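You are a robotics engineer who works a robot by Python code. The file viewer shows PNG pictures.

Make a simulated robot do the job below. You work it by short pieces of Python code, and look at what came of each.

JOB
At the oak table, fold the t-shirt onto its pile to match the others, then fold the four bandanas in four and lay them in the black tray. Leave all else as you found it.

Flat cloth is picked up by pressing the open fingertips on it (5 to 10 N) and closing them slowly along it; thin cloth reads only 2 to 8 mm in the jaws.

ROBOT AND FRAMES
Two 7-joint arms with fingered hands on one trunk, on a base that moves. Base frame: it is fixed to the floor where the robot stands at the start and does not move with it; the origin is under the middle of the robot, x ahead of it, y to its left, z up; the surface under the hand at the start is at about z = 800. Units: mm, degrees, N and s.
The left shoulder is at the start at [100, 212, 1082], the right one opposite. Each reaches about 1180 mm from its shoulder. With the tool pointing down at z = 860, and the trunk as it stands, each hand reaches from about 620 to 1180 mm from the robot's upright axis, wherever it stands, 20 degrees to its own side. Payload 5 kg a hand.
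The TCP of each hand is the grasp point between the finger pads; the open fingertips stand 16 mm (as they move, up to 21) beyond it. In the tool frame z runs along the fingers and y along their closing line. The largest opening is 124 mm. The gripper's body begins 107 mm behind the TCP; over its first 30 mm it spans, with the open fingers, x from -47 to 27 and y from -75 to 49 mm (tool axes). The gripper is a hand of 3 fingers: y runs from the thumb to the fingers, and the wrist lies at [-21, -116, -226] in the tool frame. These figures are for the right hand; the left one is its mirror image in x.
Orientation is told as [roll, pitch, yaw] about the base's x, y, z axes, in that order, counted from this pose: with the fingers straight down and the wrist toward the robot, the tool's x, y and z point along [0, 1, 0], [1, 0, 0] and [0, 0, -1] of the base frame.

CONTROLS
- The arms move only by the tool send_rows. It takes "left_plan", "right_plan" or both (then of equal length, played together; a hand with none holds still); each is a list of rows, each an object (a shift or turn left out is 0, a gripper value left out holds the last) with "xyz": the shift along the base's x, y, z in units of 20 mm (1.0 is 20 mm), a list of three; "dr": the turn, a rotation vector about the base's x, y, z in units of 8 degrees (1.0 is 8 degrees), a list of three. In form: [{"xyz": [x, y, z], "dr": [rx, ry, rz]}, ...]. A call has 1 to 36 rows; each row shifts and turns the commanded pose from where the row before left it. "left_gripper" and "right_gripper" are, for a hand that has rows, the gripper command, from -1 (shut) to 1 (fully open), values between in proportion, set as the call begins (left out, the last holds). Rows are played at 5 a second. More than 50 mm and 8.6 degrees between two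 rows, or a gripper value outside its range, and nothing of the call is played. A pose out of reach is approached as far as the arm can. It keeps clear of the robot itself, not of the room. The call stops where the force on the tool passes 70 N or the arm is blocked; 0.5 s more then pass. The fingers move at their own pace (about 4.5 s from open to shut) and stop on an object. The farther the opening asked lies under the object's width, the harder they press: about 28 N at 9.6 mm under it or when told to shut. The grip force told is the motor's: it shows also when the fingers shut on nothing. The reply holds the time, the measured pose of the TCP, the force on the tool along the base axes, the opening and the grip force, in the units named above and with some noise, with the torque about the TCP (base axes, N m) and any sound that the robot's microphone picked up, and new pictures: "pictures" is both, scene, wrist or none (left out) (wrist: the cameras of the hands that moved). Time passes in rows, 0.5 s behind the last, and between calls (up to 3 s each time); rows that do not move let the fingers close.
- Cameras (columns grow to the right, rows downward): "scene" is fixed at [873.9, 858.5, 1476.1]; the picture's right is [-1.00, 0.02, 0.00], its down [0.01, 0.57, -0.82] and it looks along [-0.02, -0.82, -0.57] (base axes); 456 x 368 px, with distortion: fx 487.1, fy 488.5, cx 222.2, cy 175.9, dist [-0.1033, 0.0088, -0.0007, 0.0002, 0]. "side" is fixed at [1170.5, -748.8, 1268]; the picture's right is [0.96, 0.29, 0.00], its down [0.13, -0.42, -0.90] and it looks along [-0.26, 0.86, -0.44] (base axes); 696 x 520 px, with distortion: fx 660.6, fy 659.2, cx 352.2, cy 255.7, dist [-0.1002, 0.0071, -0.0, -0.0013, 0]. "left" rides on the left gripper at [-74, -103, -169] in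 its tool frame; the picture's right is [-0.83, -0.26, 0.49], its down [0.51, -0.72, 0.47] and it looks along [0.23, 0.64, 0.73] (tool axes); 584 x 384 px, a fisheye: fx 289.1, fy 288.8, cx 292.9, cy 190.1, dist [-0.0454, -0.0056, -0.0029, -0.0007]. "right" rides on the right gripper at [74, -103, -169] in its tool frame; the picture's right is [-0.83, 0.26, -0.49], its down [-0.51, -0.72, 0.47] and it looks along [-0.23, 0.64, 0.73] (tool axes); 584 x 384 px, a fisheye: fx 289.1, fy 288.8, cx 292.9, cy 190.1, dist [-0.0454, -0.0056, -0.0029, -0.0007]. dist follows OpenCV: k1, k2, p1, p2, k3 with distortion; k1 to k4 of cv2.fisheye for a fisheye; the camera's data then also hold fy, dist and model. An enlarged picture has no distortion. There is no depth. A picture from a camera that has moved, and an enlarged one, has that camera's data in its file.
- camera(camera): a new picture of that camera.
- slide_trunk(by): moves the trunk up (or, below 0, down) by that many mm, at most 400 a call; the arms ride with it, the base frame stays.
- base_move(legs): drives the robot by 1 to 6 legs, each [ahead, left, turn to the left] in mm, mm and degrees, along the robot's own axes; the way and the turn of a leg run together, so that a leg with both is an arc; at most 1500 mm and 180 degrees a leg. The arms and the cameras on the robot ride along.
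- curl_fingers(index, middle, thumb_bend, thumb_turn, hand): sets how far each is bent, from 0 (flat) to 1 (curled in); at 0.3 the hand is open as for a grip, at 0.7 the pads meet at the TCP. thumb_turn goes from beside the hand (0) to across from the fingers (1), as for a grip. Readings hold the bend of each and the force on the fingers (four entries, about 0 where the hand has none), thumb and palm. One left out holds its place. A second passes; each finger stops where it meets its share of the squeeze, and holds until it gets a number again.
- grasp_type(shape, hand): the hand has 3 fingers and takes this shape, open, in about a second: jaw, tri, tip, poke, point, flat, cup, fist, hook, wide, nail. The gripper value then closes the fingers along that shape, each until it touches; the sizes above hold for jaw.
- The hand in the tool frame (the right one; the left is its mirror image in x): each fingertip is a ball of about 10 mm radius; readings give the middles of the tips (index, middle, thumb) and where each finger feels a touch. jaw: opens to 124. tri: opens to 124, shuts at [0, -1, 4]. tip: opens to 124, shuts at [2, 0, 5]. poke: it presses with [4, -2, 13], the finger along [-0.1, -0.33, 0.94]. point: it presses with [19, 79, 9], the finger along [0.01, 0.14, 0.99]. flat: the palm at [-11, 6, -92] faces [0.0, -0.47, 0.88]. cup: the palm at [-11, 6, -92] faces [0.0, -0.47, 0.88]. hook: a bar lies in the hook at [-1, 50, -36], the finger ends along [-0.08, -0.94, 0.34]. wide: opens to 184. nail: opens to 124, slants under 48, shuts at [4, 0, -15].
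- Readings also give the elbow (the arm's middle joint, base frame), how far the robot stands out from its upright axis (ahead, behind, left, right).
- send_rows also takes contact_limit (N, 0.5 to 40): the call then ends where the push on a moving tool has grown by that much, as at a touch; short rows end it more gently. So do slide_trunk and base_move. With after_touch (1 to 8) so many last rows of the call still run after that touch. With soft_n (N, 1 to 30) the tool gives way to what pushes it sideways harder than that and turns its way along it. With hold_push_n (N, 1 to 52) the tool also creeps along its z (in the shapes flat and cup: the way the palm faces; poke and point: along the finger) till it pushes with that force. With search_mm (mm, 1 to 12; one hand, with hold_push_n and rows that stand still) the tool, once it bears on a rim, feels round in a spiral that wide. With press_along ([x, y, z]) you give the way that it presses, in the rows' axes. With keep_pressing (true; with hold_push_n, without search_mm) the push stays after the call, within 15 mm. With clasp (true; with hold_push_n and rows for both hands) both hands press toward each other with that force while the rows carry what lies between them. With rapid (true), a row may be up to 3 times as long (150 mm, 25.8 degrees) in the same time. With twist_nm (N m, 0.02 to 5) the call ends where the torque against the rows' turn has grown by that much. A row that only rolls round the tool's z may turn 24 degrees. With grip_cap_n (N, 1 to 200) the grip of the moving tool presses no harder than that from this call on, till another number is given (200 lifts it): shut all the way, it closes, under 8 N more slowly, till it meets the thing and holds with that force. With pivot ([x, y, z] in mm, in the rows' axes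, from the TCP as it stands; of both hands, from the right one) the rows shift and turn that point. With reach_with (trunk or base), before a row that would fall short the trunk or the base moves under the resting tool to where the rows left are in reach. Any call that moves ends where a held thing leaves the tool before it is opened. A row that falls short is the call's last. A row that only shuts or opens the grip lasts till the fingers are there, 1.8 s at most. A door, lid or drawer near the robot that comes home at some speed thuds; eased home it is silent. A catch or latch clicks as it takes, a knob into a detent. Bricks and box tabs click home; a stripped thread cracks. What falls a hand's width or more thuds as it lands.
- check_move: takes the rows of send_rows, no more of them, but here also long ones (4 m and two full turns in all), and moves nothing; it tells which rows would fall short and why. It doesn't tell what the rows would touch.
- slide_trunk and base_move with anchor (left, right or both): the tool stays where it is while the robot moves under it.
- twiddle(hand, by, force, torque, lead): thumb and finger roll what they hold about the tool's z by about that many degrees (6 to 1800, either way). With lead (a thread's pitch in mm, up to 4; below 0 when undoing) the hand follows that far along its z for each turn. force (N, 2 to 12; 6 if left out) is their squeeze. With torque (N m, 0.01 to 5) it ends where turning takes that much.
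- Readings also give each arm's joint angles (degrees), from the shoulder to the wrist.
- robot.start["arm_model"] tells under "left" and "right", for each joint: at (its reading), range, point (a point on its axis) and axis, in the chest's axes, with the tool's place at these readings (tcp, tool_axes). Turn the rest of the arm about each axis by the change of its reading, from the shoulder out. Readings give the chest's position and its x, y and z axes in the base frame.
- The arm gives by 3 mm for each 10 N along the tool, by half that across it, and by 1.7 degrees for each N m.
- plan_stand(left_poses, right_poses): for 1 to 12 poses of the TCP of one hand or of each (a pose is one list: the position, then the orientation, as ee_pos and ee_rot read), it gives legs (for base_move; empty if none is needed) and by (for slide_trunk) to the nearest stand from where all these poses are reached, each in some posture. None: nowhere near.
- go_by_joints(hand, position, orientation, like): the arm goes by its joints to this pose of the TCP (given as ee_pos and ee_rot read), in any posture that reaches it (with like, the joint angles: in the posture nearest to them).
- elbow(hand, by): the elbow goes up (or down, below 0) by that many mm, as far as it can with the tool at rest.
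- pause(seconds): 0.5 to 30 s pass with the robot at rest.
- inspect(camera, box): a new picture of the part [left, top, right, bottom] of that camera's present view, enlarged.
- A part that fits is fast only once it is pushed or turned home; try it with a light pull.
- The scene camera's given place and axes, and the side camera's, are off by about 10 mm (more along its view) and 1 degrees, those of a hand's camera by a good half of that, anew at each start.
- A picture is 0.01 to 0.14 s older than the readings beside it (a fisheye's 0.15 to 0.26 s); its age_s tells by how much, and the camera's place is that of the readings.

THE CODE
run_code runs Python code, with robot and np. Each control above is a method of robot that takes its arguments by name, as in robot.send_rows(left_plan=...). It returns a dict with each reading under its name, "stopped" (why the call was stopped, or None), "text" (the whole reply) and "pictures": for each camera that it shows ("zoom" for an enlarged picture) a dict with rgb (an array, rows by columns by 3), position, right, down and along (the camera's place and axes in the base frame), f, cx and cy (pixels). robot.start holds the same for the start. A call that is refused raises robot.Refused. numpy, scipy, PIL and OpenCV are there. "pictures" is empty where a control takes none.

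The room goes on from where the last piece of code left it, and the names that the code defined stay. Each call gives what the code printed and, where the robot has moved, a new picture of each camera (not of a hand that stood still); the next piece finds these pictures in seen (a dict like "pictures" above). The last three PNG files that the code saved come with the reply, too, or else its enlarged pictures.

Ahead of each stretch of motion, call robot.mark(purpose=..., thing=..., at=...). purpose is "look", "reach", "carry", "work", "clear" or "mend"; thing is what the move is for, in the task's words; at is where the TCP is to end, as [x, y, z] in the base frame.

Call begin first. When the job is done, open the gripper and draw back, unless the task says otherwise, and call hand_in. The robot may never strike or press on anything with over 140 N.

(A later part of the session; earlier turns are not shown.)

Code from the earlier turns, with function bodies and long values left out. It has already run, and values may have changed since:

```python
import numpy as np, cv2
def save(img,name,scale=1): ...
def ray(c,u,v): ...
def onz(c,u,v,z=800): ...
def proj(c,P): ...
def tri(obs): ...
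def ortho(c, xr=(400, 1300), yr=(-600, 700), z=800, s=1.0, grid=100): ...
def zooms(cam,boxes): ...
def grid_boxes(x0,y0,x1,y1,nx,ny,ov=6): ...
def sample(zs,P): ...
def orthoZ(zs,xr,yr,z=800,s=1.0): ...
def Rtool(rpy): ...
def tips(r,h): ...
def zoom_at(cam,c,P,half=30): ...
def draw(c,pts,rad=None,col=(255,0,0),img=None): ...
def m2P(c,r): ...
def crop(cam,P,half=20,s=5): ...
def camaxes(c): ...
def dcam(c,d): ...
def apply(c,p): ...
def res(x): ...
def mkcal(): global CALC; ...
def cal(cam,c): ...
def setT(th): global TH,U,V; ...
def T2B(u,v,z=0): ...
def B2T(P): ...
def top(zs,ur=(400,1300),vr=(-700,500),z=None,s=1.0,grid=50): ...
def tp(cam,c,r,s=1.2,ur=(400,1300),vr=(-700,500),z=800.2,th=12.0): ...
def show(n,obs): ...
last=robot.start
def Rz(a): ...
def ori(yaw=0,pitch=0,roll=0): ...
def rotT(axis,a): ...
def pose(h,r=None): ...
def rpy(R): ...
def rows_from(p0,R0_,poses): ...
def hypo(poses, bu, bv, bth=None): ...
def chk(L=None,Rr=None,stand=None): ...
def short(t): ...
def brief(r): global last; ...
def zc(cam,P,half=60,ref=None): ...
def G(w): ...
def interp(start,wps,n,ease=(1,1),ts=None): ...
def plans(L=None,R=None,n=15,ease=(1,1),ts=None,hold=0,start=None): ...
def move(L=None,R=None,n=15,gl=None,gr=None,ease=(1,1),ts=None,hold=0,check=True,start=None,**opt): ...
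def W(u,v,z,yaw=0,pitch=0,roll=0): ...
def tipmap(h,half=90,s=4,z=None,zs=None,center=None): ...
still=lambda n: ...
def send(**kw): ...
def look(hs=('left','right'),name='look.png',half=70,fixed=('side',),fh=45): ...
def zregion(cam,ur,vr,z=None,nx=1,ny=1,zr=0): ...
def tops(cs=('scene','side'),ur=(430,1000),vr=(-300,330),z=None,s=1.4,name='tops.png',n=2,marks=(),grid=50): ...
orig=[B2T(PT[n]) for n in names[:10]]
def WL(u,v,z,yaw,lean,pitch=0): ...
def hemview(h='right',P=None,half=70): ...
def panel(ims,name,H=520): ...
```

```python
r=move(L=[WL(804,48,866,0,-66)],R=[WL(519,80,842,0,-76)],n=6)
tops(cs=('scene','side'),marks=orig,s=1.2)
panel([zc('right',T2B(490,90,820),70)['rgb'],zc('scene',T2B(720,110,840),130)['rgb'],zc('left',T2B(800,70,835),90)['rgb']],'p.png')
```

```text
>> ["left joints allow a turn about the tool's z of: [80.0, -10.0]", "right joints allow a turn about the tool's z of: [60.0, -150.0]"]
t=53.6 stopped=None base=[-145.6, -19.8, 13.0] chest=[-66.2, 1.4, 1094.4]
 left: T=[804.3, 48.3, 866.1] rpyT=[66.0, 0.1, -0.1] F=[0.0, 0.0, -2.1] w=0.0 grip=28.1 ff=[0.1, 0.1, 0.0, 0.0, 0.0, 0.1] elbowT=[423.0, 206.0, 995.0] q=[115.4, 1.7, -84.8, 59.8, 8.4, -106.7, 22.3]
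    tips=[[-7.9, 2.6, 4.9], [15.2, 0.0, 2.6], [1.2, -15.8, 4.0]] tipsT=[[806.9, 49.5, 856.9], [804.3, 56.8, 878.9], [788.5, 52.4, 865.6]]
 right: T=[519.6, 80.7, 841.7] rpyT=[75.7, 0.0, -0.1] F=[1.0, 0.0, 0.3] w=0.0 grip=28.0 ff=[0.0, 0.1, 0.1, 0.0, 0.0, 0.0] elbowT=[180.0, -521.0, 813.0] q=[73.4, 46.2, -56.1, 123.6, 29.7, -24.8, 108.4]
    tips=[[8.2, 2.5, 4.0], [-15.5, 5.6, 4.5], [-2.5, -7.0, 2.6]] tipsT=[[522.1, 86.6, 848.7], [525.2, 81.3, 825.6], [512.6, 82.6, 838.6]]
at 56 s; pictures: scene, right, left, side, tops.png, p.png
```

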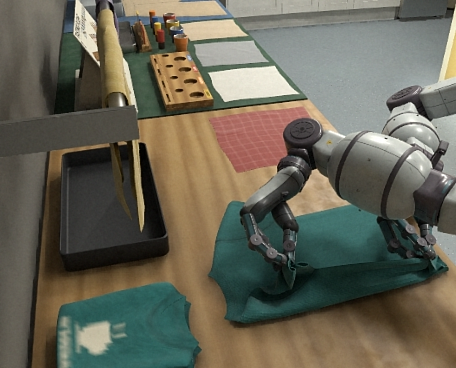

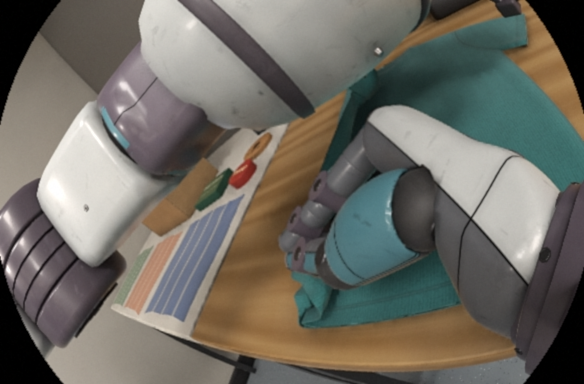

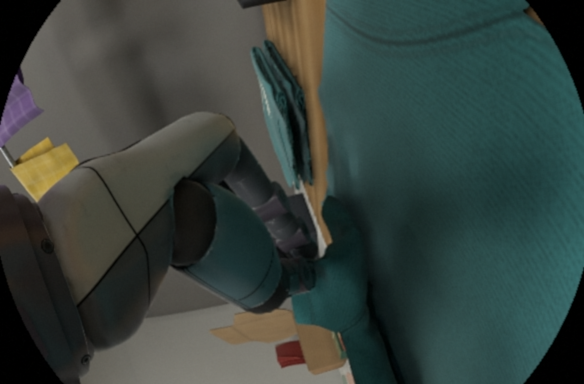

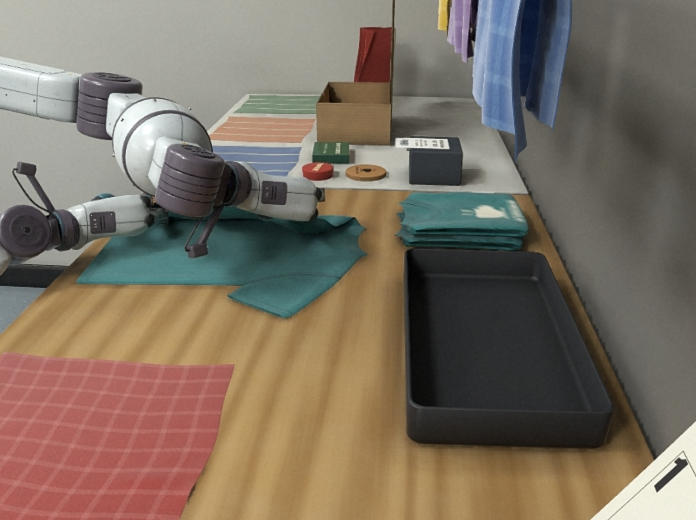

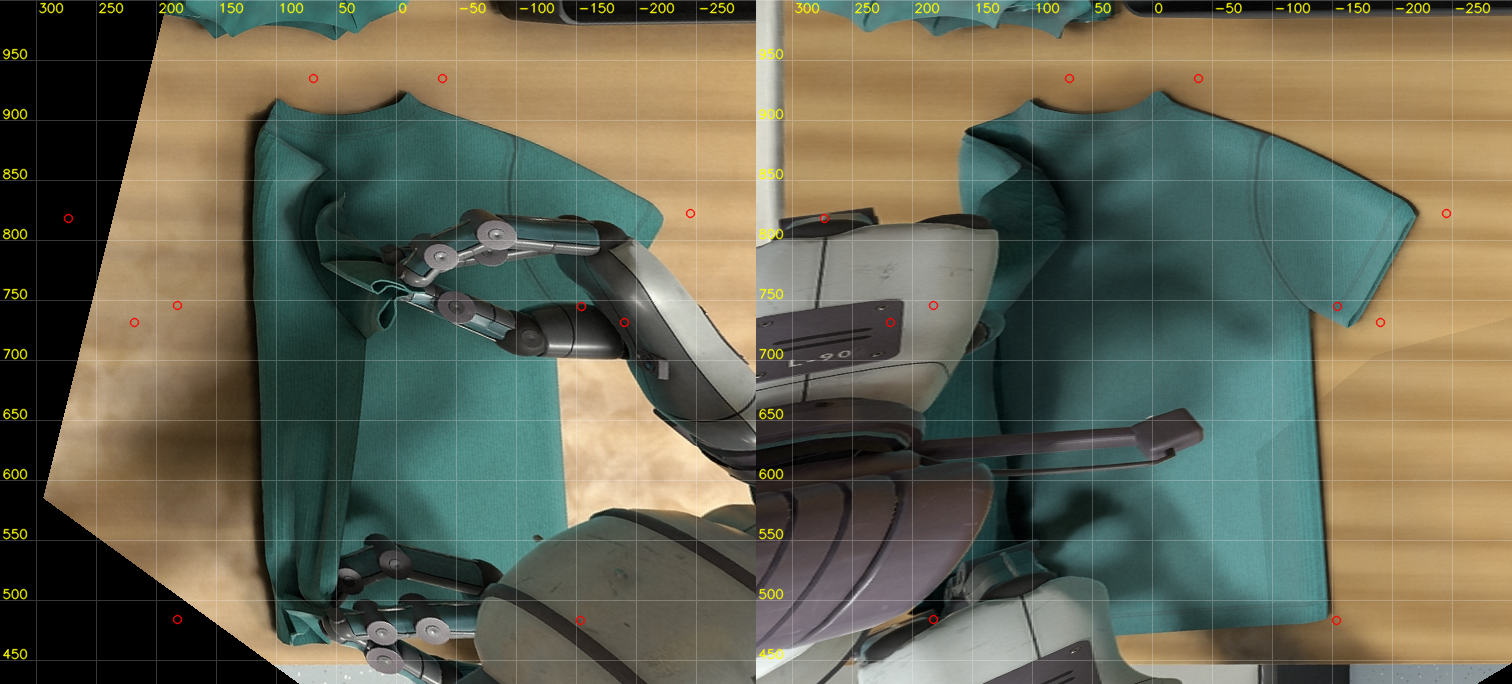

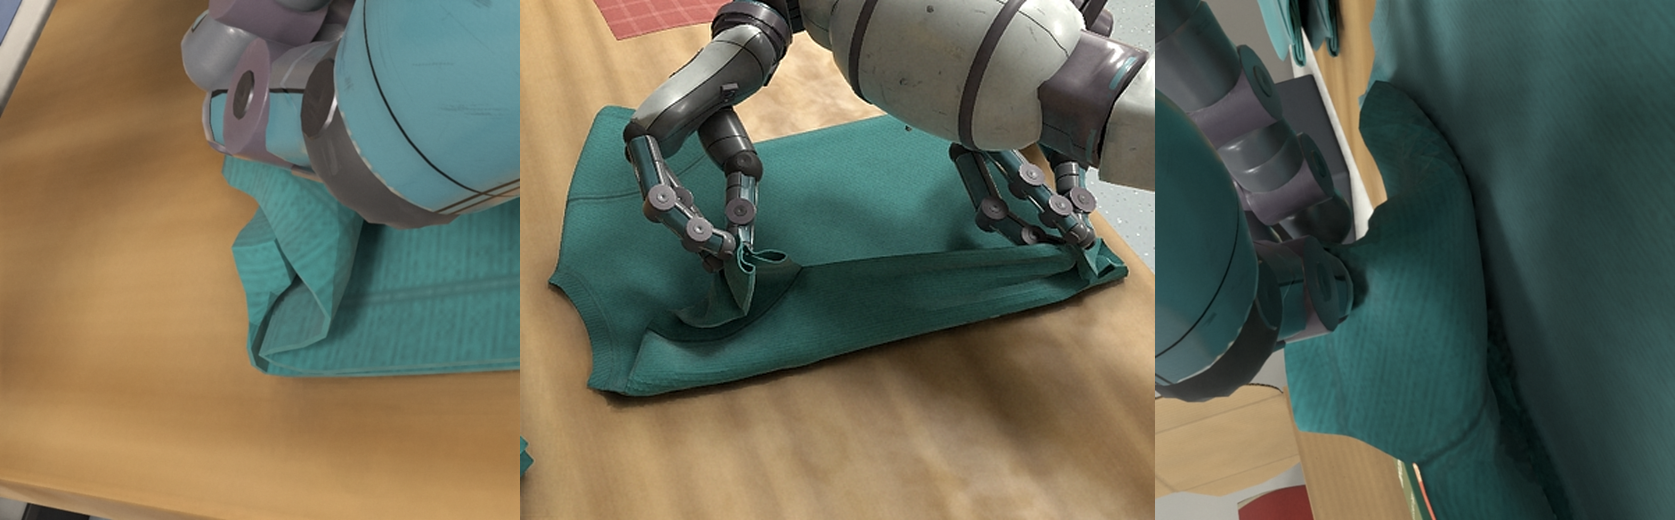

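```python
robot.mark(purpose='clear',thing='t-shirt',at=[float(a) for a in T2B(780,-30,930)])
kw=plans(L=[WL(804,20,868,0,-66),WL(795,-25,900,0,-55),WL(770,-35,950,0,-30)],R=[WL(519,55,846,0,-75),WL(520,0,865,0,-62),WL(525,-70,900,0,-35)],n=13,ts=[0.25,0.6,1])
kw['left_plan']=still(2)+kw['left_plan']; kw['right_plan']=still(2)+kw['right_plan']
print(short(robot.check_move(**kw)['text']))
r=send(**kw,left_gripper=G(36),right_gripper=G(36))
tops(cs=('scene','side','left','right'),marks=orig,s=1.2)
```

```text
every row is in reach
t=60.3 stopped=None base=[-145.6, -19.8, 13.0] chest=[-66.8, 1.6, 1095.2]
 left: T=[770.1, -35.3, 949.9] rpyT=[30.0, -0.4, 0.0] F=[0.5, -0.1, -1.2] w=36.6 grip=0.0 ff=[0.1, 0.1, 0.1, 0.0, 0.1, 0.1] elbowT=[430.0, 240.0, 1056.0] q=[121.8, 5.6, -73.3, 71.1, 32.1, -104.5, 41.1]
    tips=[[-7.5, 27.1, 4.4], [16.3, 28.8, 5.3], [0.1, -28.8, 2.6]] tipsT=[[797.2, -39.6, 942.5], [798.8, -18.5, 953.7], [741.3, -33.9, 947.5]]
 right: T=[524.1, -70.8, 899.8] rpyT=[35.4, 0.3, 0.2] F=[0.0, 0.0, 0.3] w=36.6 grip=0.0 ff=[0.0, 0.0, 0.0, 0.0, 0.0, 0.1] elbowT=[196.0, -602.0, 1007.0] q=[105.9, 61.8, -68.1, 129.4, 59.9, -55.9, 83.5]
    tips=[[7.6, 28.0, 5.5], [-14.9, 29.0, 5.2], [0.1, -29.0, 2.8]] tipsT=[[552.1, -61.3, 899.6], [553.1, -79.8, 886.8], [495.1, -69.2, 897.7]]
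at 60 s; pictures: scene, right, left, side, tops.png
```

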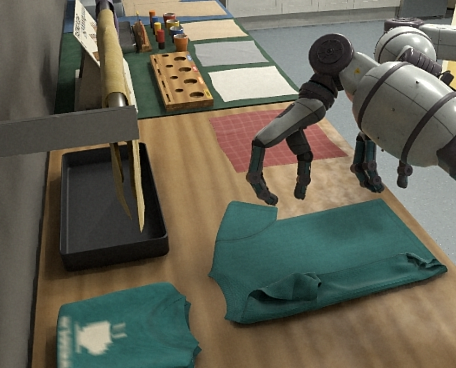

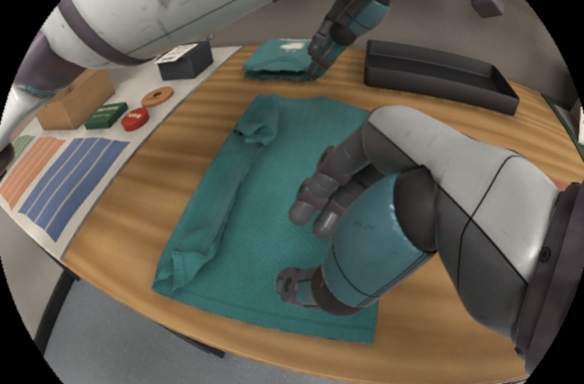

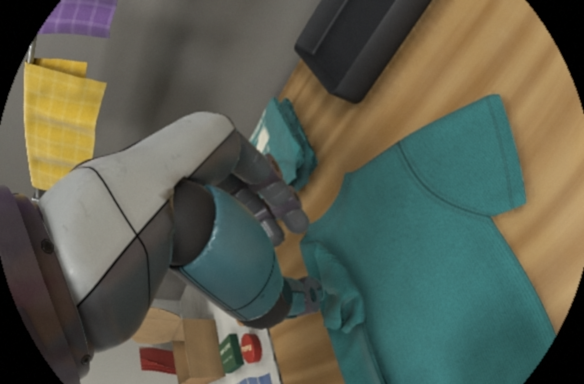

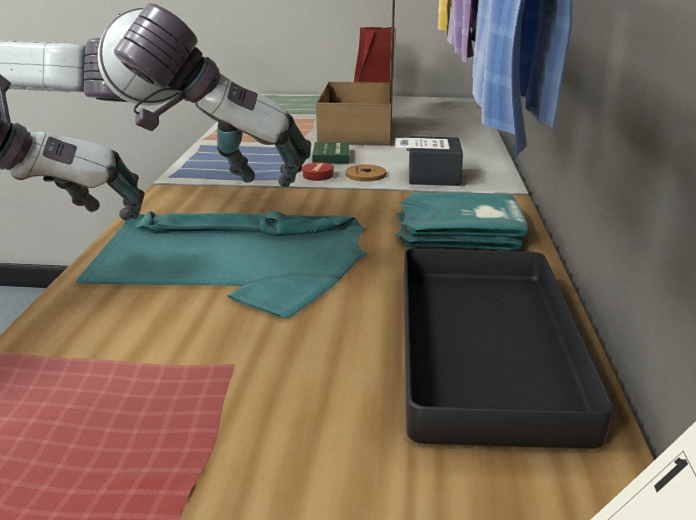

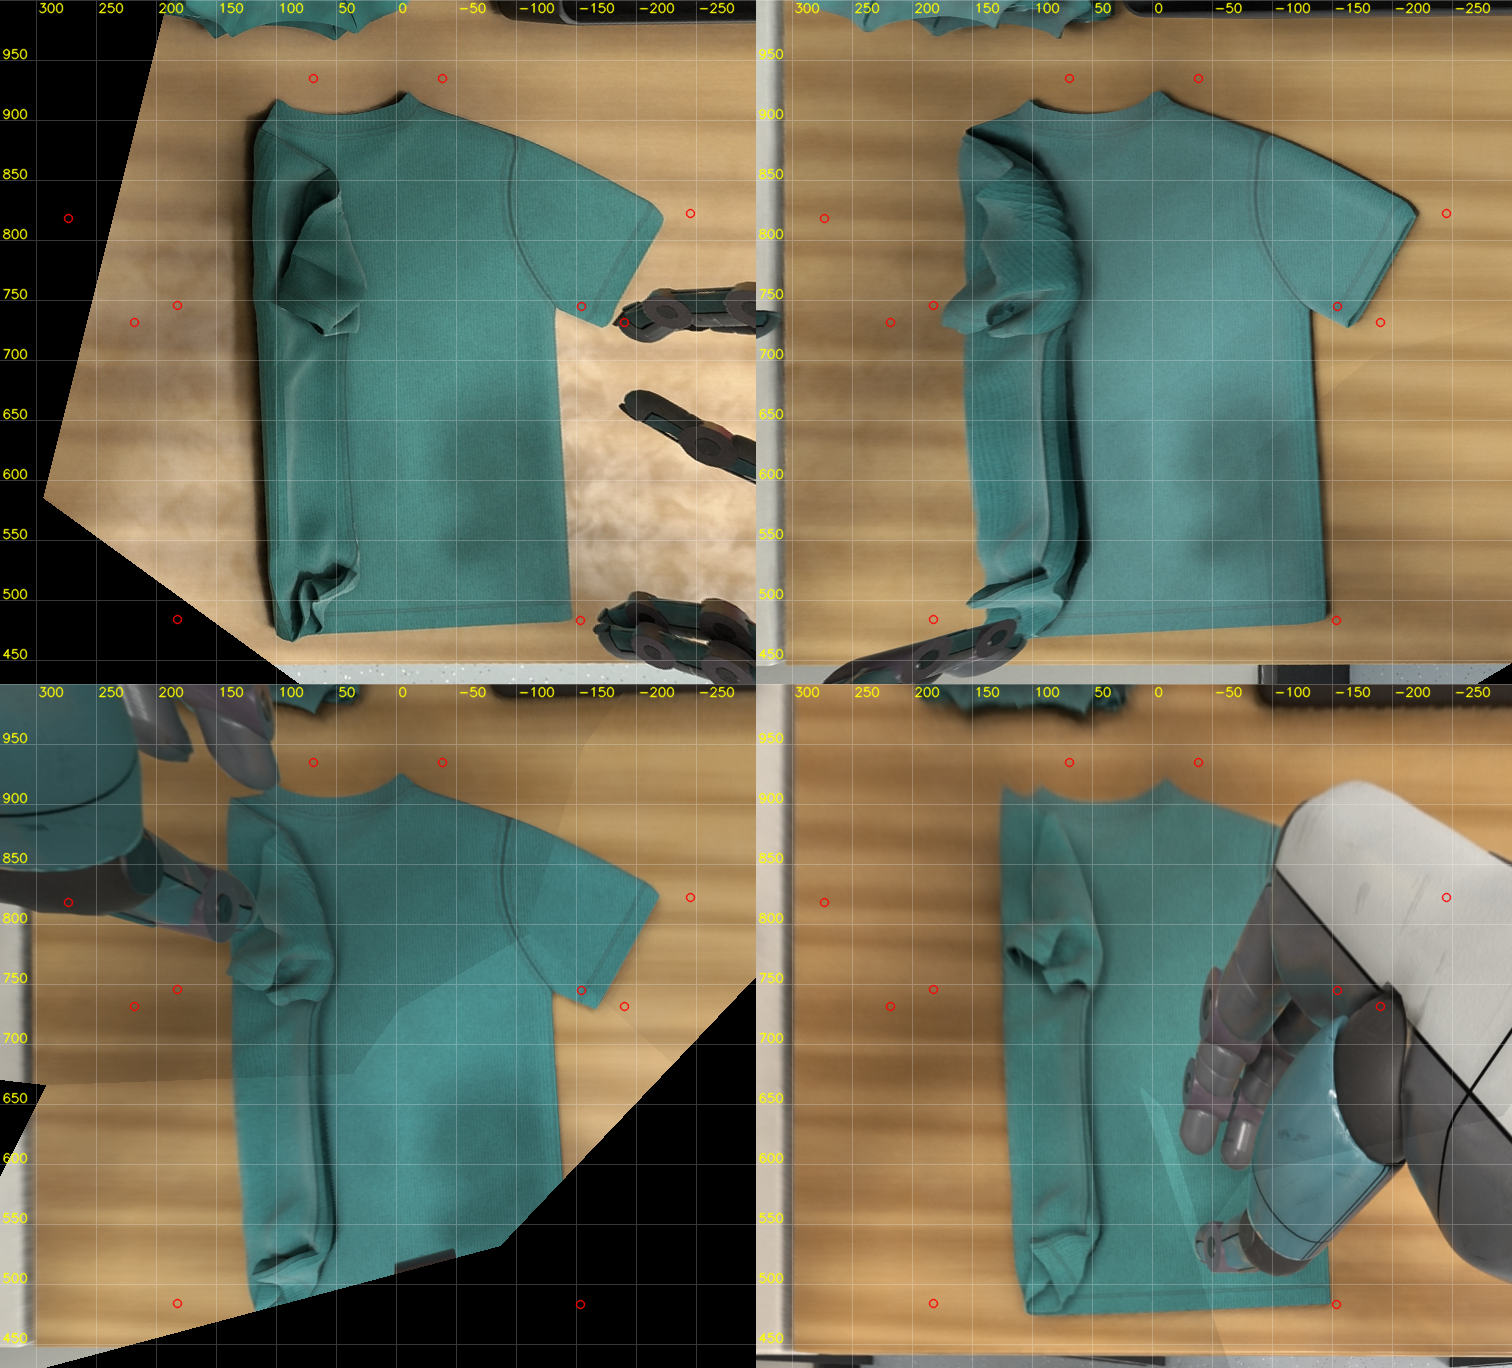

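```python
def panel2(rows,name,H=480):
    rr=[np.hstack([cv2.resize(i,(int(i.shape[1]*H/i.shape[0]),H),interpolation=cv2.INTER_CUBIC) for i in ims]) for ims in rows]
    w=max(r.shape[1] for r in rr); save(np.vstack([np.pad(r,((0,0),(0,w-r.shape[1]),(0,0))) for r in rr]),name)
A=T2B(790,80,820); B=T2B(510,75,815)
ZA={c:zc(c,A,h) for c,h in (('scene',55),('side',58),('right',48),('left',70))}
ZB={c:zc(c,B,h) for c,h in (('scene',40),('side',45),('right',55))}
panel2([[ZA[c]['rgb'] for c in ('scene','side','left')],[ZB[c]['rgb'] for c in ('scene','side','right')]],'p.png',540)
```

```text
at 60 s; pictures: p.png
```

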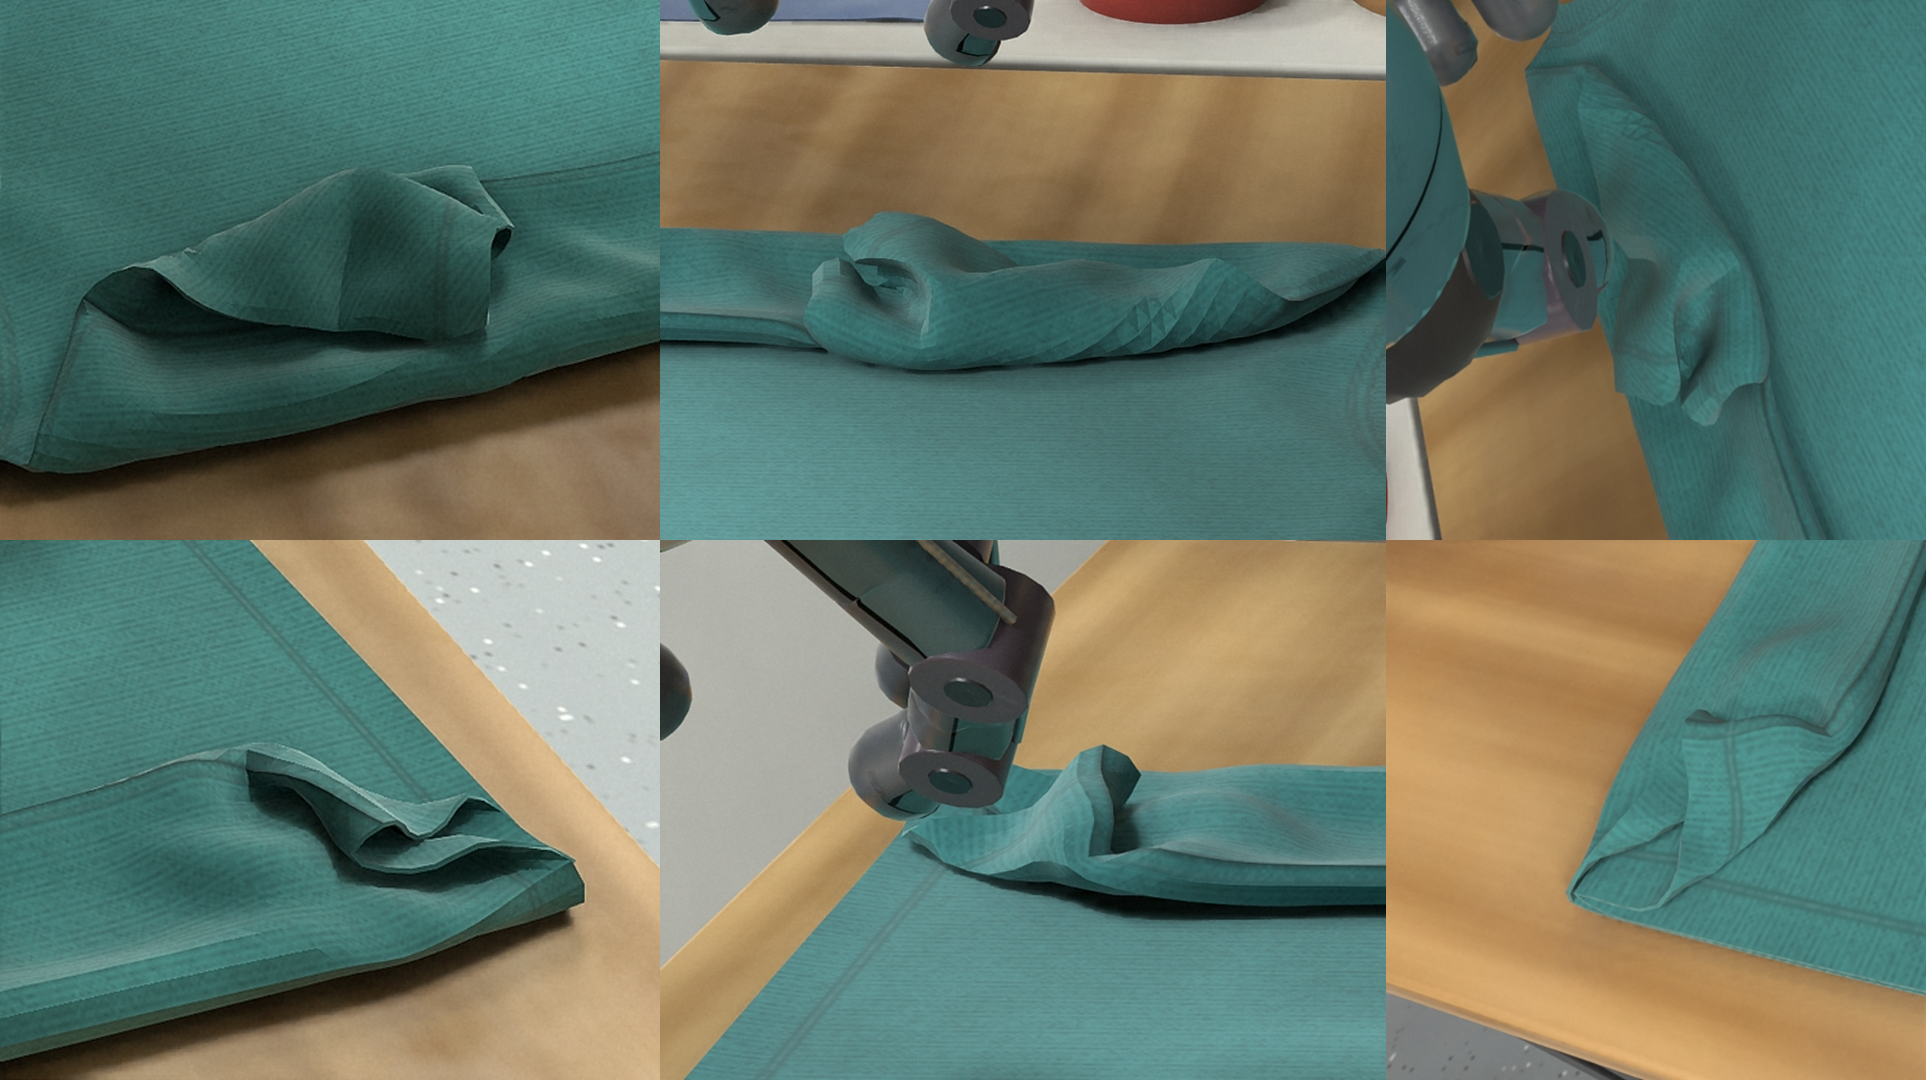

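```python
a=zc('side',T2B(1040,20,825),38)['rgb']; b=zc('side',T2B(1140,20,825),38)['rgb']
c_=zc('right',T2B(985,110,820),42)['rgb']; d=zc('scene',T2B(1020,170,820),40)['rgb']
panel2([[a,b],[c_,d]],'p.png',600)
```

```text
at 60 s; pictures: p.png
```

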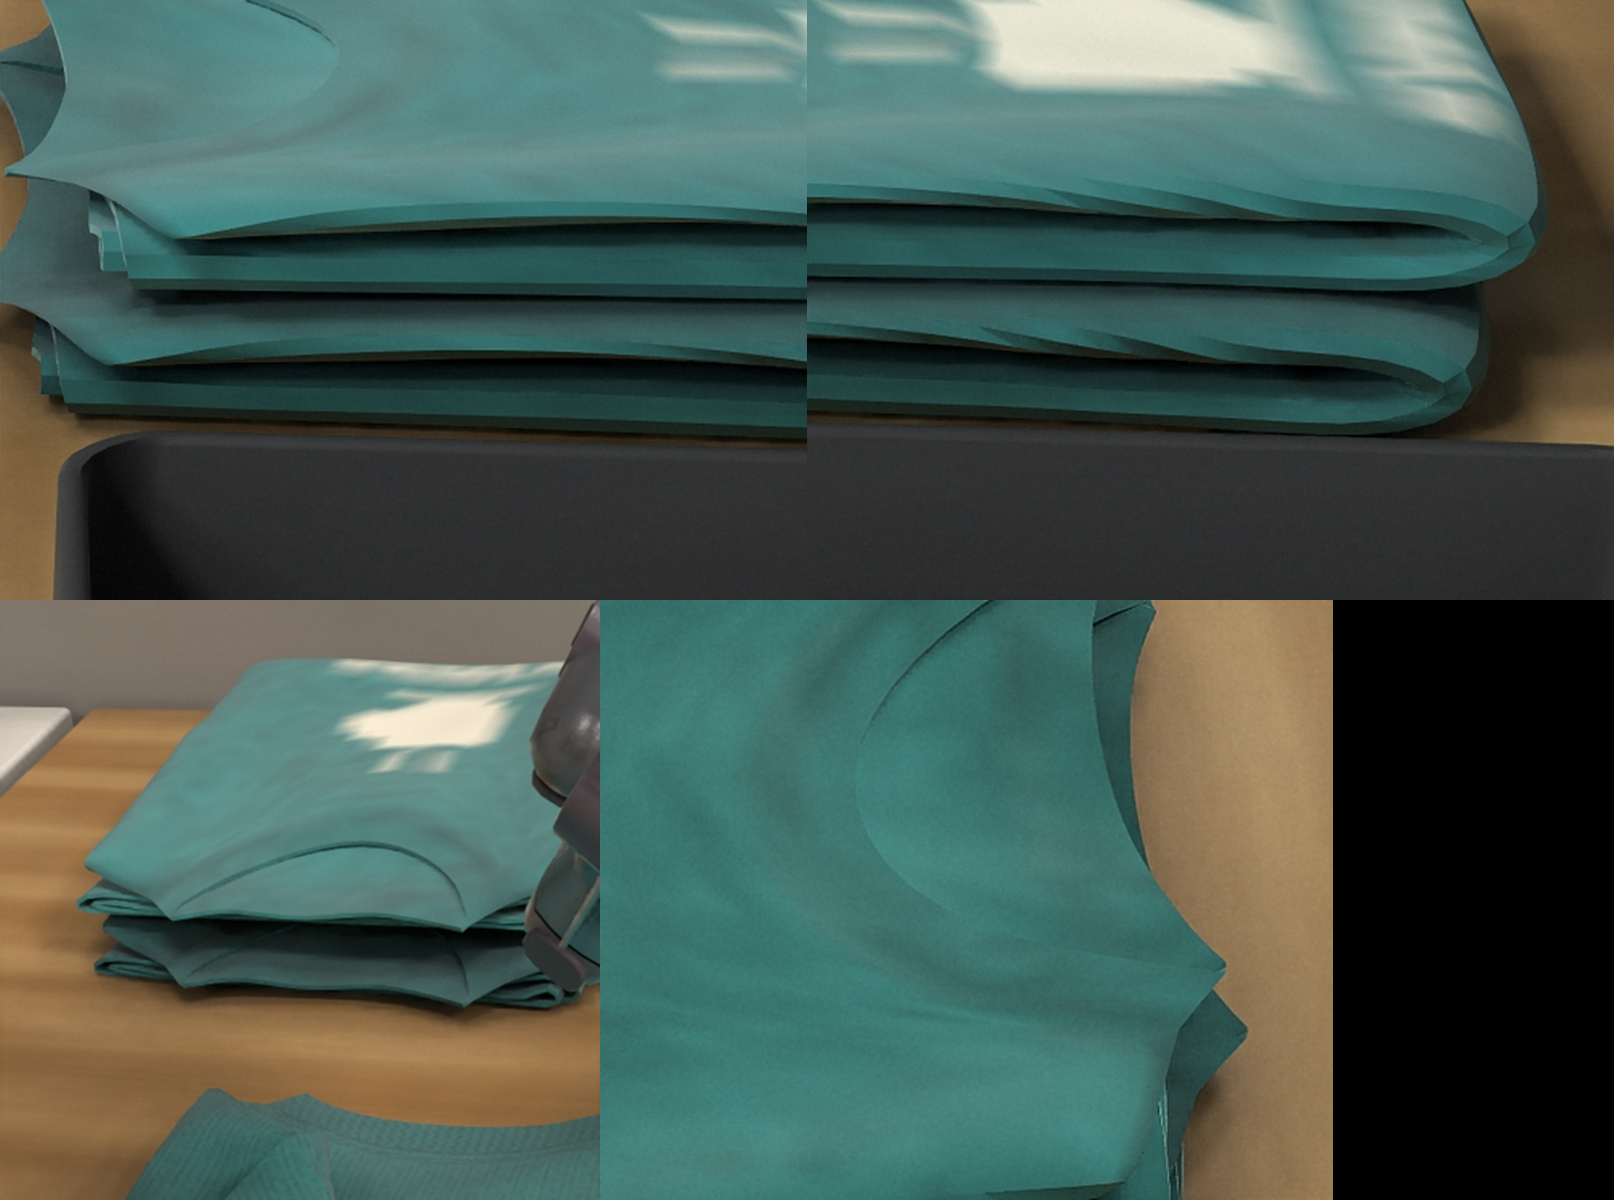

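```python
def pp(Zs,cam,x,y,x0,y0=0,H=540):
    c=Zs[cam]; k=c['rgb'].shape[0]/H; return (c,(x-x0)*k,(y-y0)*k)
show('sleeve tip',[pp(ZA,'scene',488,335,0),pp(ZA,'side',845,242,660),pp(ZA,'left',1615,390,1386)])
show('sleeve peak',[pp(ZA,'scene',362,170,0),pp(ZA,'side',960,272,660)])
show('cuff mid',[pp(ZA,'scene',510,230,0),pp(ZA,'side',815,265,660),pp(ZA,'left',1705,425,1386)])
show('cuff low',[pp(ZA,'scene',472,168,0),pp(ZA,'side',808,315,660),pp(ZA,'left',1765,385,1386)])
show('top edge bump',[pp(ZA,'scene',145,268,0),pp(ZA,'side',1213,260,660)])
show('shoulder seam',[pp(ZA,'scene',83,300,0),pp(ZA,'side',1292,298,660)])
show('shoulder fold',[pp(ZA,'scene',35,460,0),pp(ZA,'side',1375,250,660),pp(ZA,'left',1527,70,1386)])
show('hem corner',[pp(ZB,'scene',355,858,0,540),pp(ZB,'side',1100,746,660,540),pp(ZB,'right',1684,738,1386,540)])
show('hem crease',[pp(ZB,'scene',245,752,0,540),pp(ZB,'side',1112,853,660,540),pp(ZB,'right',1830,735,1386,540)])
show('hem fold top',[pp(ZB,'scene',574,860,0,540),pp(ZB,'right',1571,886,1386,540)])
```

```text
sleeve tip [745.2 110.7 818.6] [ 7.5 12.8  7.9]
sleeve peak [773.7  55.6 831.9] [2.4 2.4]
cuff mid [729.7  78.8 820.3] [1.5 1.5 1.8]
cuff low [731.6  50.1 817.8] [0.4 2.1 2. ]
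top edge bump [845.6  73.7 829.2] [1.1 1.1]
shoulder seam [866.1  73.  819.2] [0.7 0.7]
shoulder fold [890.6 120.3 813.8] [3.2 4.2 1.3]
hem corner [525.   87.7 820.5] [6.1 6.5 4.4]
hem crease [536.5  47.4 815.8] [1.3 3.8 3.5]
hem fold top [475.7  96.7 812. ] [0.7 0.7]
at 60 s; pictures: none, as the robot has not moved
```

```python
robot.mark(purpose='mend',thing='t-shirt',at=[float(a) for a in T2B(805,-65,834)])
r=move(L=[W(768,95,895,0,0,-5),W(766,140,846)],R=[W(526,85,875,0,0,-5),W(526,130,836)],n=11,gl=20,gr=10,ts=[0.6,1])
ims=[]
for h in ('left','right'):
    T=tips(last,h); z=zc('side',T.mean(0),45); ims.append(draw(z,T,10))
T=tips(last,'left'); z=zc('scene',T.mean(0),45); ims.append(draw(z,T,10))
panel(ims,'p.png')
```

```text
>> ["left joints allow a turn about the tool's z of: [130.0, -40.0]", "right joints allow a turn about the tool's z of: [20.0, -120.0]"]
t=62.9 stopped=None base=[-145.6, -19.8, 13.0] chest=[-66.2, 1.8, 1094.3]
 left: T=[766.2, 140.8, 845.7] rpyT=[0.1, 0.4, -0.1] F=[-0.4, 0.0, 0.0] w=20.1 grip=0.1 ff=[0.0, 0.1, 0.0, 0.0, 0.0, 0.1] elbowT=[349.0, 457.0, 940.0] q=[104.0, 32.1, -57.4, 89.7, 43.1, -83.7, 45.6]
    tips=[[-9.1, 19.4, 5.7], [15.2, 19.8, 5.1], [-0.3, -21.2, 3.9]] tipsT=[[785.5, 131.7, 839.8], [786.0, 156.0, 840.5], [744.9, 140.5, 841.9]]
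 right: T=[526.3, 131.5, 836.3] rpyT=[0.1, -0.5, -0.0] F=[0.1, 0.0, 0.3] w=9.9 grip=0.0 ff=[0.1, 0.0, 0.0, 0.1, 0.0, 0.0] elbowT=[408.0, -333.0, 1028.0] q=[119.2, 20.8, -85.4, 115.9, 47.2, -96.4, 90.8]
    tips=[[7.4, 15.3, 4.8], [-14.0, 14.7, 5.4], [0.0, -16.0, 4.4]] tipsT=[[541.7, 138.9, 831.6], [541.1, 117.5, 831.0], [510.4, 131.5, 831.8]]
at 63 s; pictures: scene, right, left, side
```

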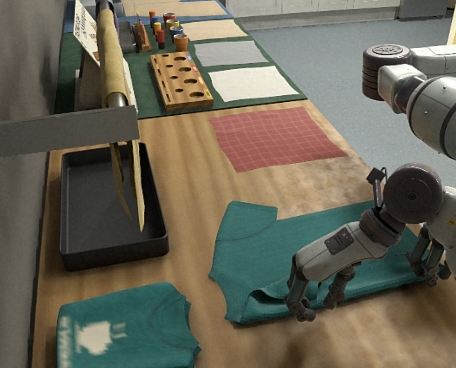

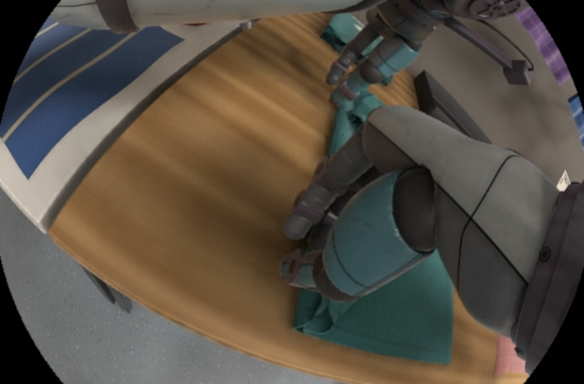

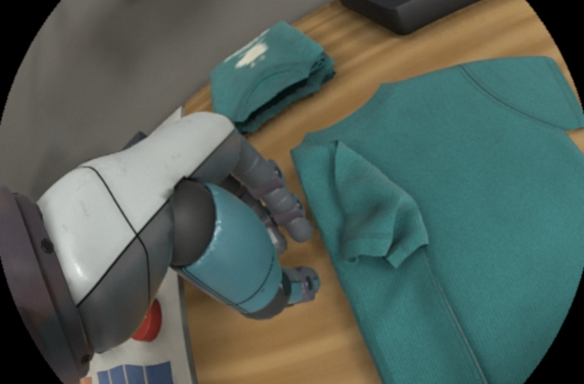

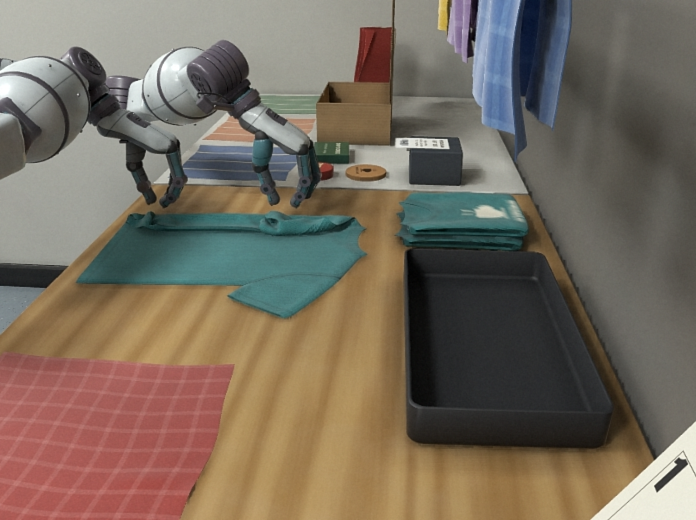

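View /workdir/runs/start0/p.png

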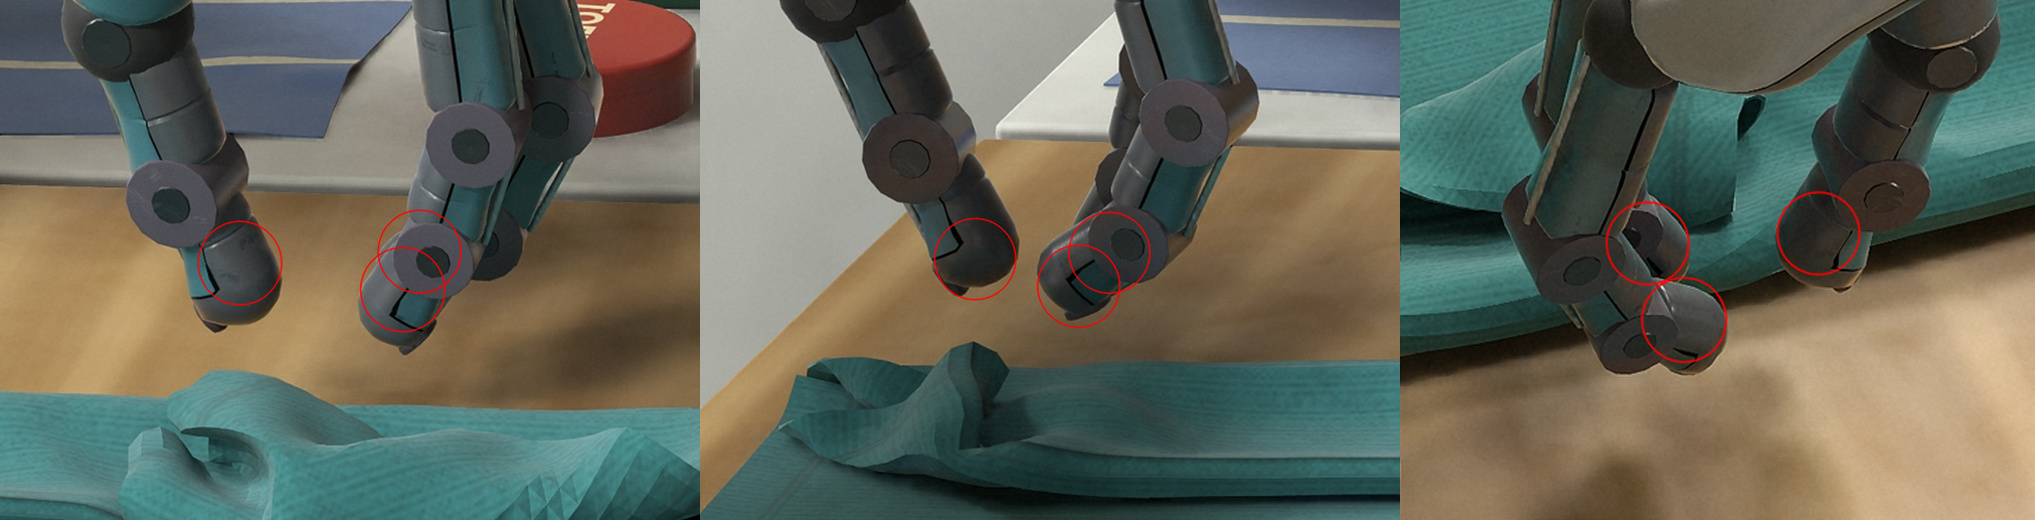

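```python
r=move(L=[W(766,122,836),W(780,45,834)],R=[W(524,112,829),W(505,58,827)],n=11,ts=[0.25,1],ease=(1,0))
tops(cs=('scene','side','left','right'),marks=orig,s=1.2)
```

```text
>> ["left joints allow a turn about the tool's z of: [120.0, -100.0]", "right joints allow a turn about the tool's z of: [40.0, -130.0]"]
t=65.7 stopped=None base=[-145.6, -19.7, 13.0] chest=[-66.3, 1.9, 1094.1]
 left: T=[779.4, 44.6, 834.6] rpyT=[0.0, 0.0, -0.1] F=[-0.3, 0.1, 0.1] w=20.1 grip=0.1 ff=[0.0, 0.0, 0.0, 0.0, 0.1, 0.0] elbowT=[381.0, 384.0, 936.0] q=[105.2, 22.7, -60.0, 84.4, 38.6, -84.4, 49.5]
    tips=[[-9.1, 19.4, 5.7], [15.2, 19.8, 5.1], [-0.3, -21.2, 3.9]] tipsT=[[798.8, 35.5, 828.9], [799.3, 59.8, 829.5], [758.2, 44.4, 830.7]]
 right: T=[504.7, 57.3, 826.6] rpyT=[-0.2, 0.2, 0.0] F=[0.1, 0.2, 0.1] w=9.9 grip=0.0 ff=[0.0, 0.1, 0.0, 0.0, 0.0, 0.0] elbowT=[379.0, -406.0, 1025.0] q=[118.3, 30.3, -85.7, 124.0, 47.4, -95.4, 90.1]
    tips=[[7.4, 15.3, 4.8], [-14.0, 14.7, 5.4], [0.0, -16.0, 4.4]] tipsT=[[520.0, 64.6, 821.7], [519.4, 43.2, 821.2], [488.7, 57.3, 822.3]]
at 66 s; pictures: scene, right, left, side, tops.png
```

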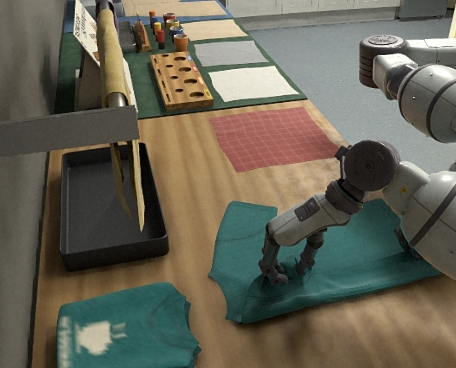

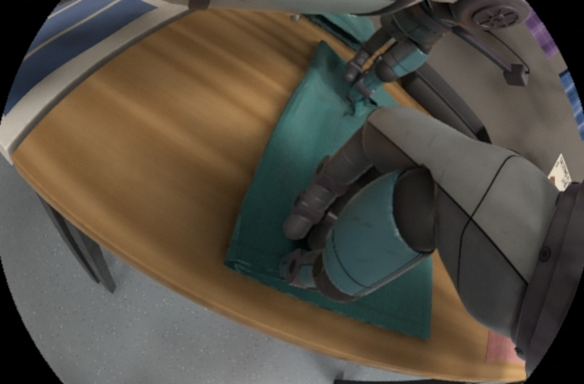

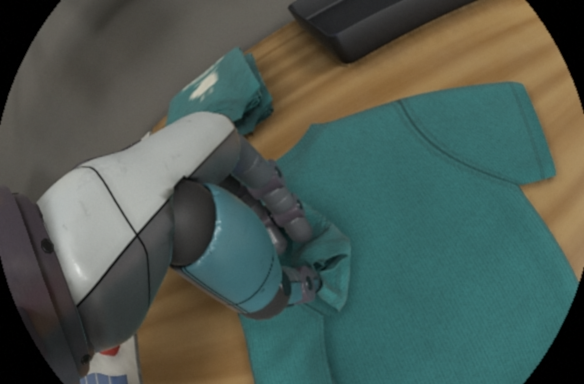

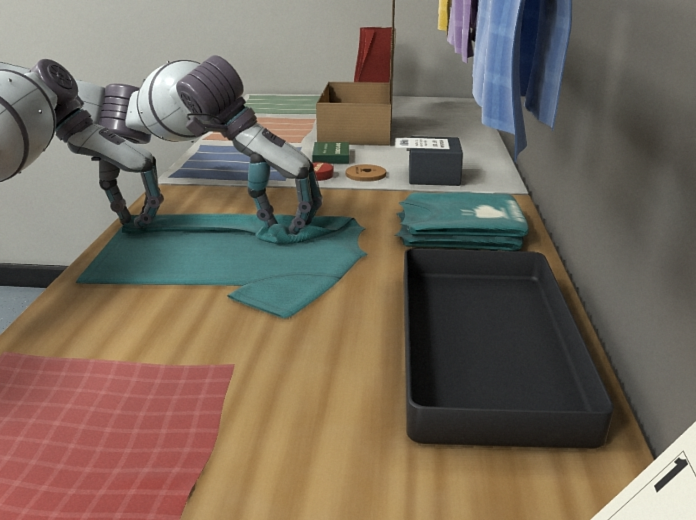

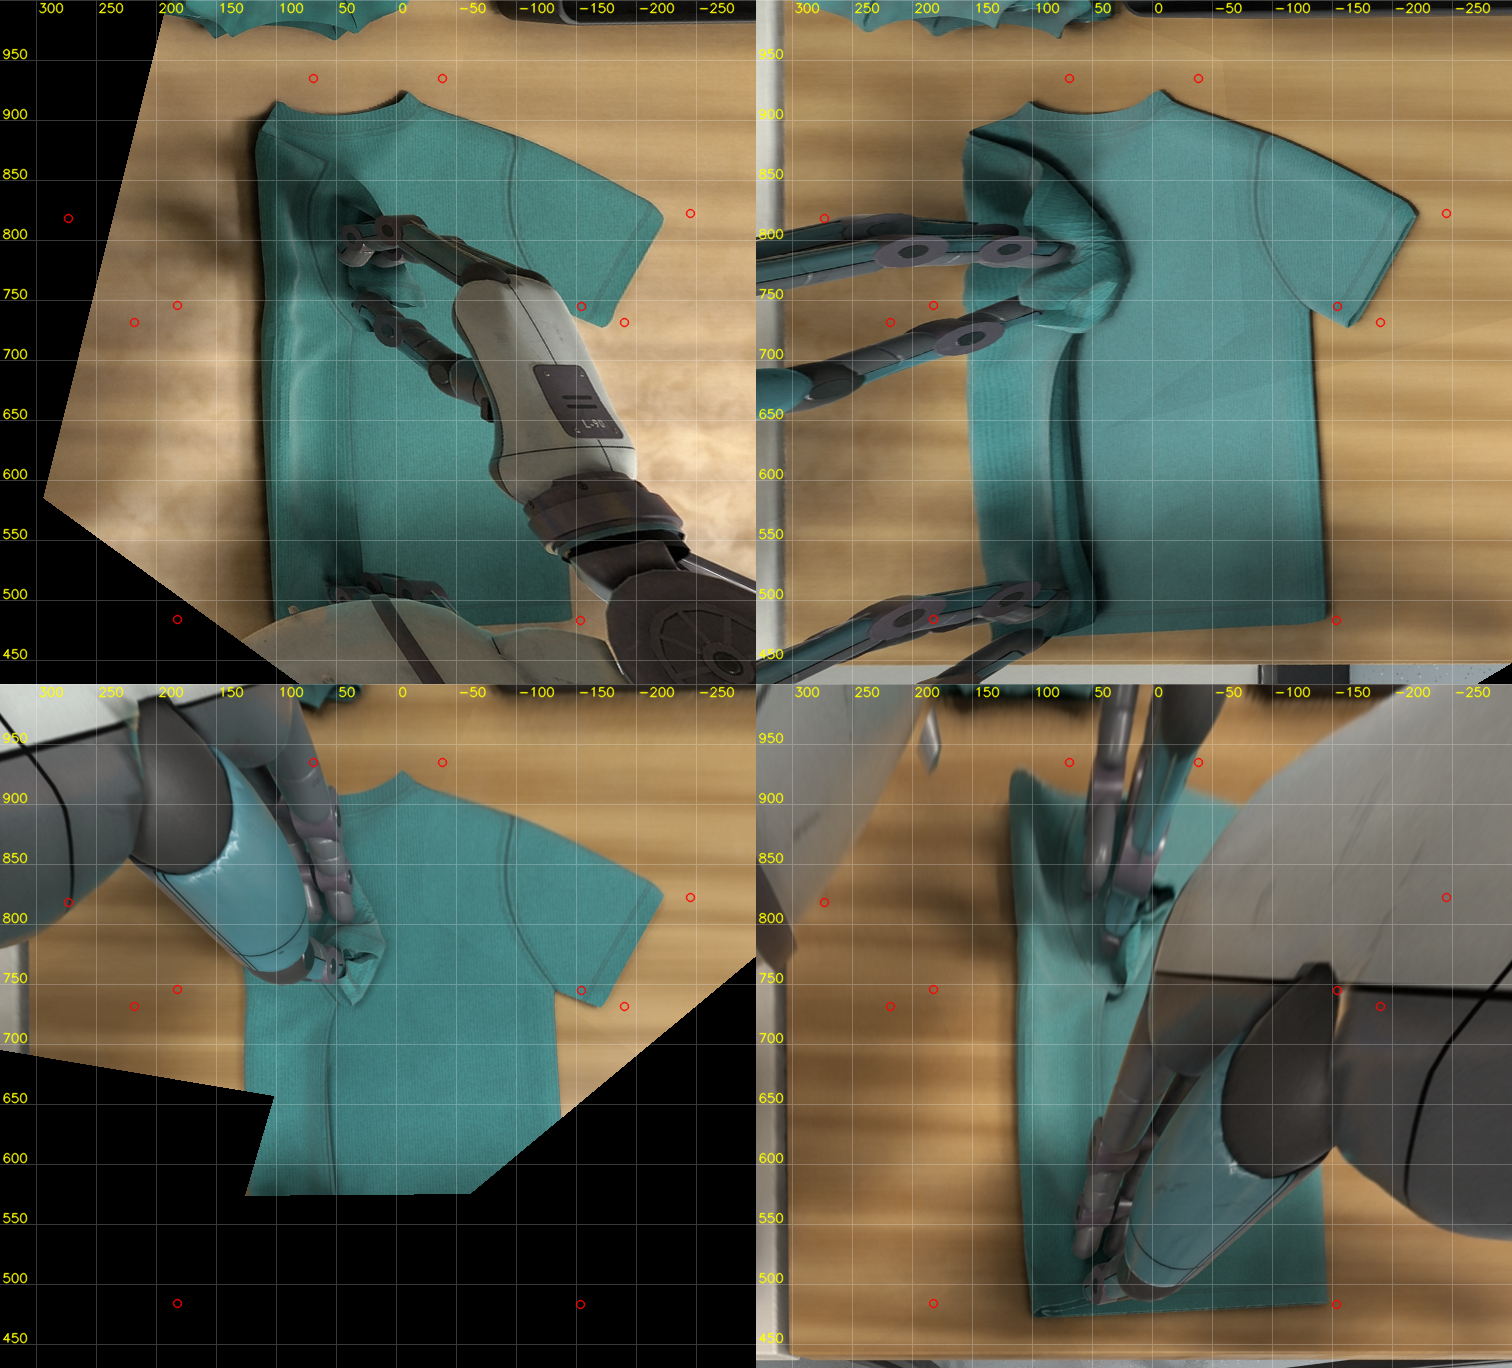

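```python
r=move(L=[W(789,0,830),W(799,-62,829),W(790,-85,870)],R=[W(494,22,825),W(488,-15,828),W(495,-60,870)],n=14,ts=[0.33,0.75,1],ease=(0,1))
tops(cs=('scene','side','left','right'),marks=orig,s=1.2)
```

```text
>> ["left joints allow a turn about the tool's z of: [110.0, -80.0]", "right joints allow a turn about the tool's z of: [50.0, -140.0]"]
t=69.1 stopped=None base=[-145.6, -19.8, 13.0] chest=[-66.3, 1.4, 1094.1]
 left: T=[790.1, -85.9, 870.0] rpyT=[0.0, 0.0, 0.4] F=[0.2, 0.0, -0.1] w=20.1 grip=0.0 ff=[0.0, 0.0, 0.0, 0.1, 0.0, 0.0] elbowT=[416.0, 272.0, 968.0] q=[110.5, 9.1, -62.1, 73.8, 36.2, -86.9, 53.1]
    tips=[[-9.1, 19.4, 5.7], [15.2, 19.8, 5.1], [-0.3, -21.2, 3.9]] tipsT=[[809.5, -94.8, 864.3], [809.8, -70.5, 864.9], [768.9, -86.3, 866.1]]
 right: T=[495.0, -60.5, 870.4] rpyT=[-0.1, 0.2, 0.0] F=[0.1, 0.2, 0.2] w=9.9 grip=0.0 ff=[0.0, 0.0, 0.0, 0.1, 0.1, 0.1] elbowT=[308.0, -517.0, 1053.0] q=[120.9, 46.2, -81.9, 131.6, 53.3, -91.7, 82.7]
    tips=[[7.4, 15.3, 4.8], [-14.0, 14.7, 5.4], [0.0, -16.0, 4.4]] tipsT=[[510.3, -53.1, 865.5], [509.7, -74.5, 865.0], [479.0, -60.5, 866.1]]
at 69 s; pictures: scene, right, left, side, tops.png
```

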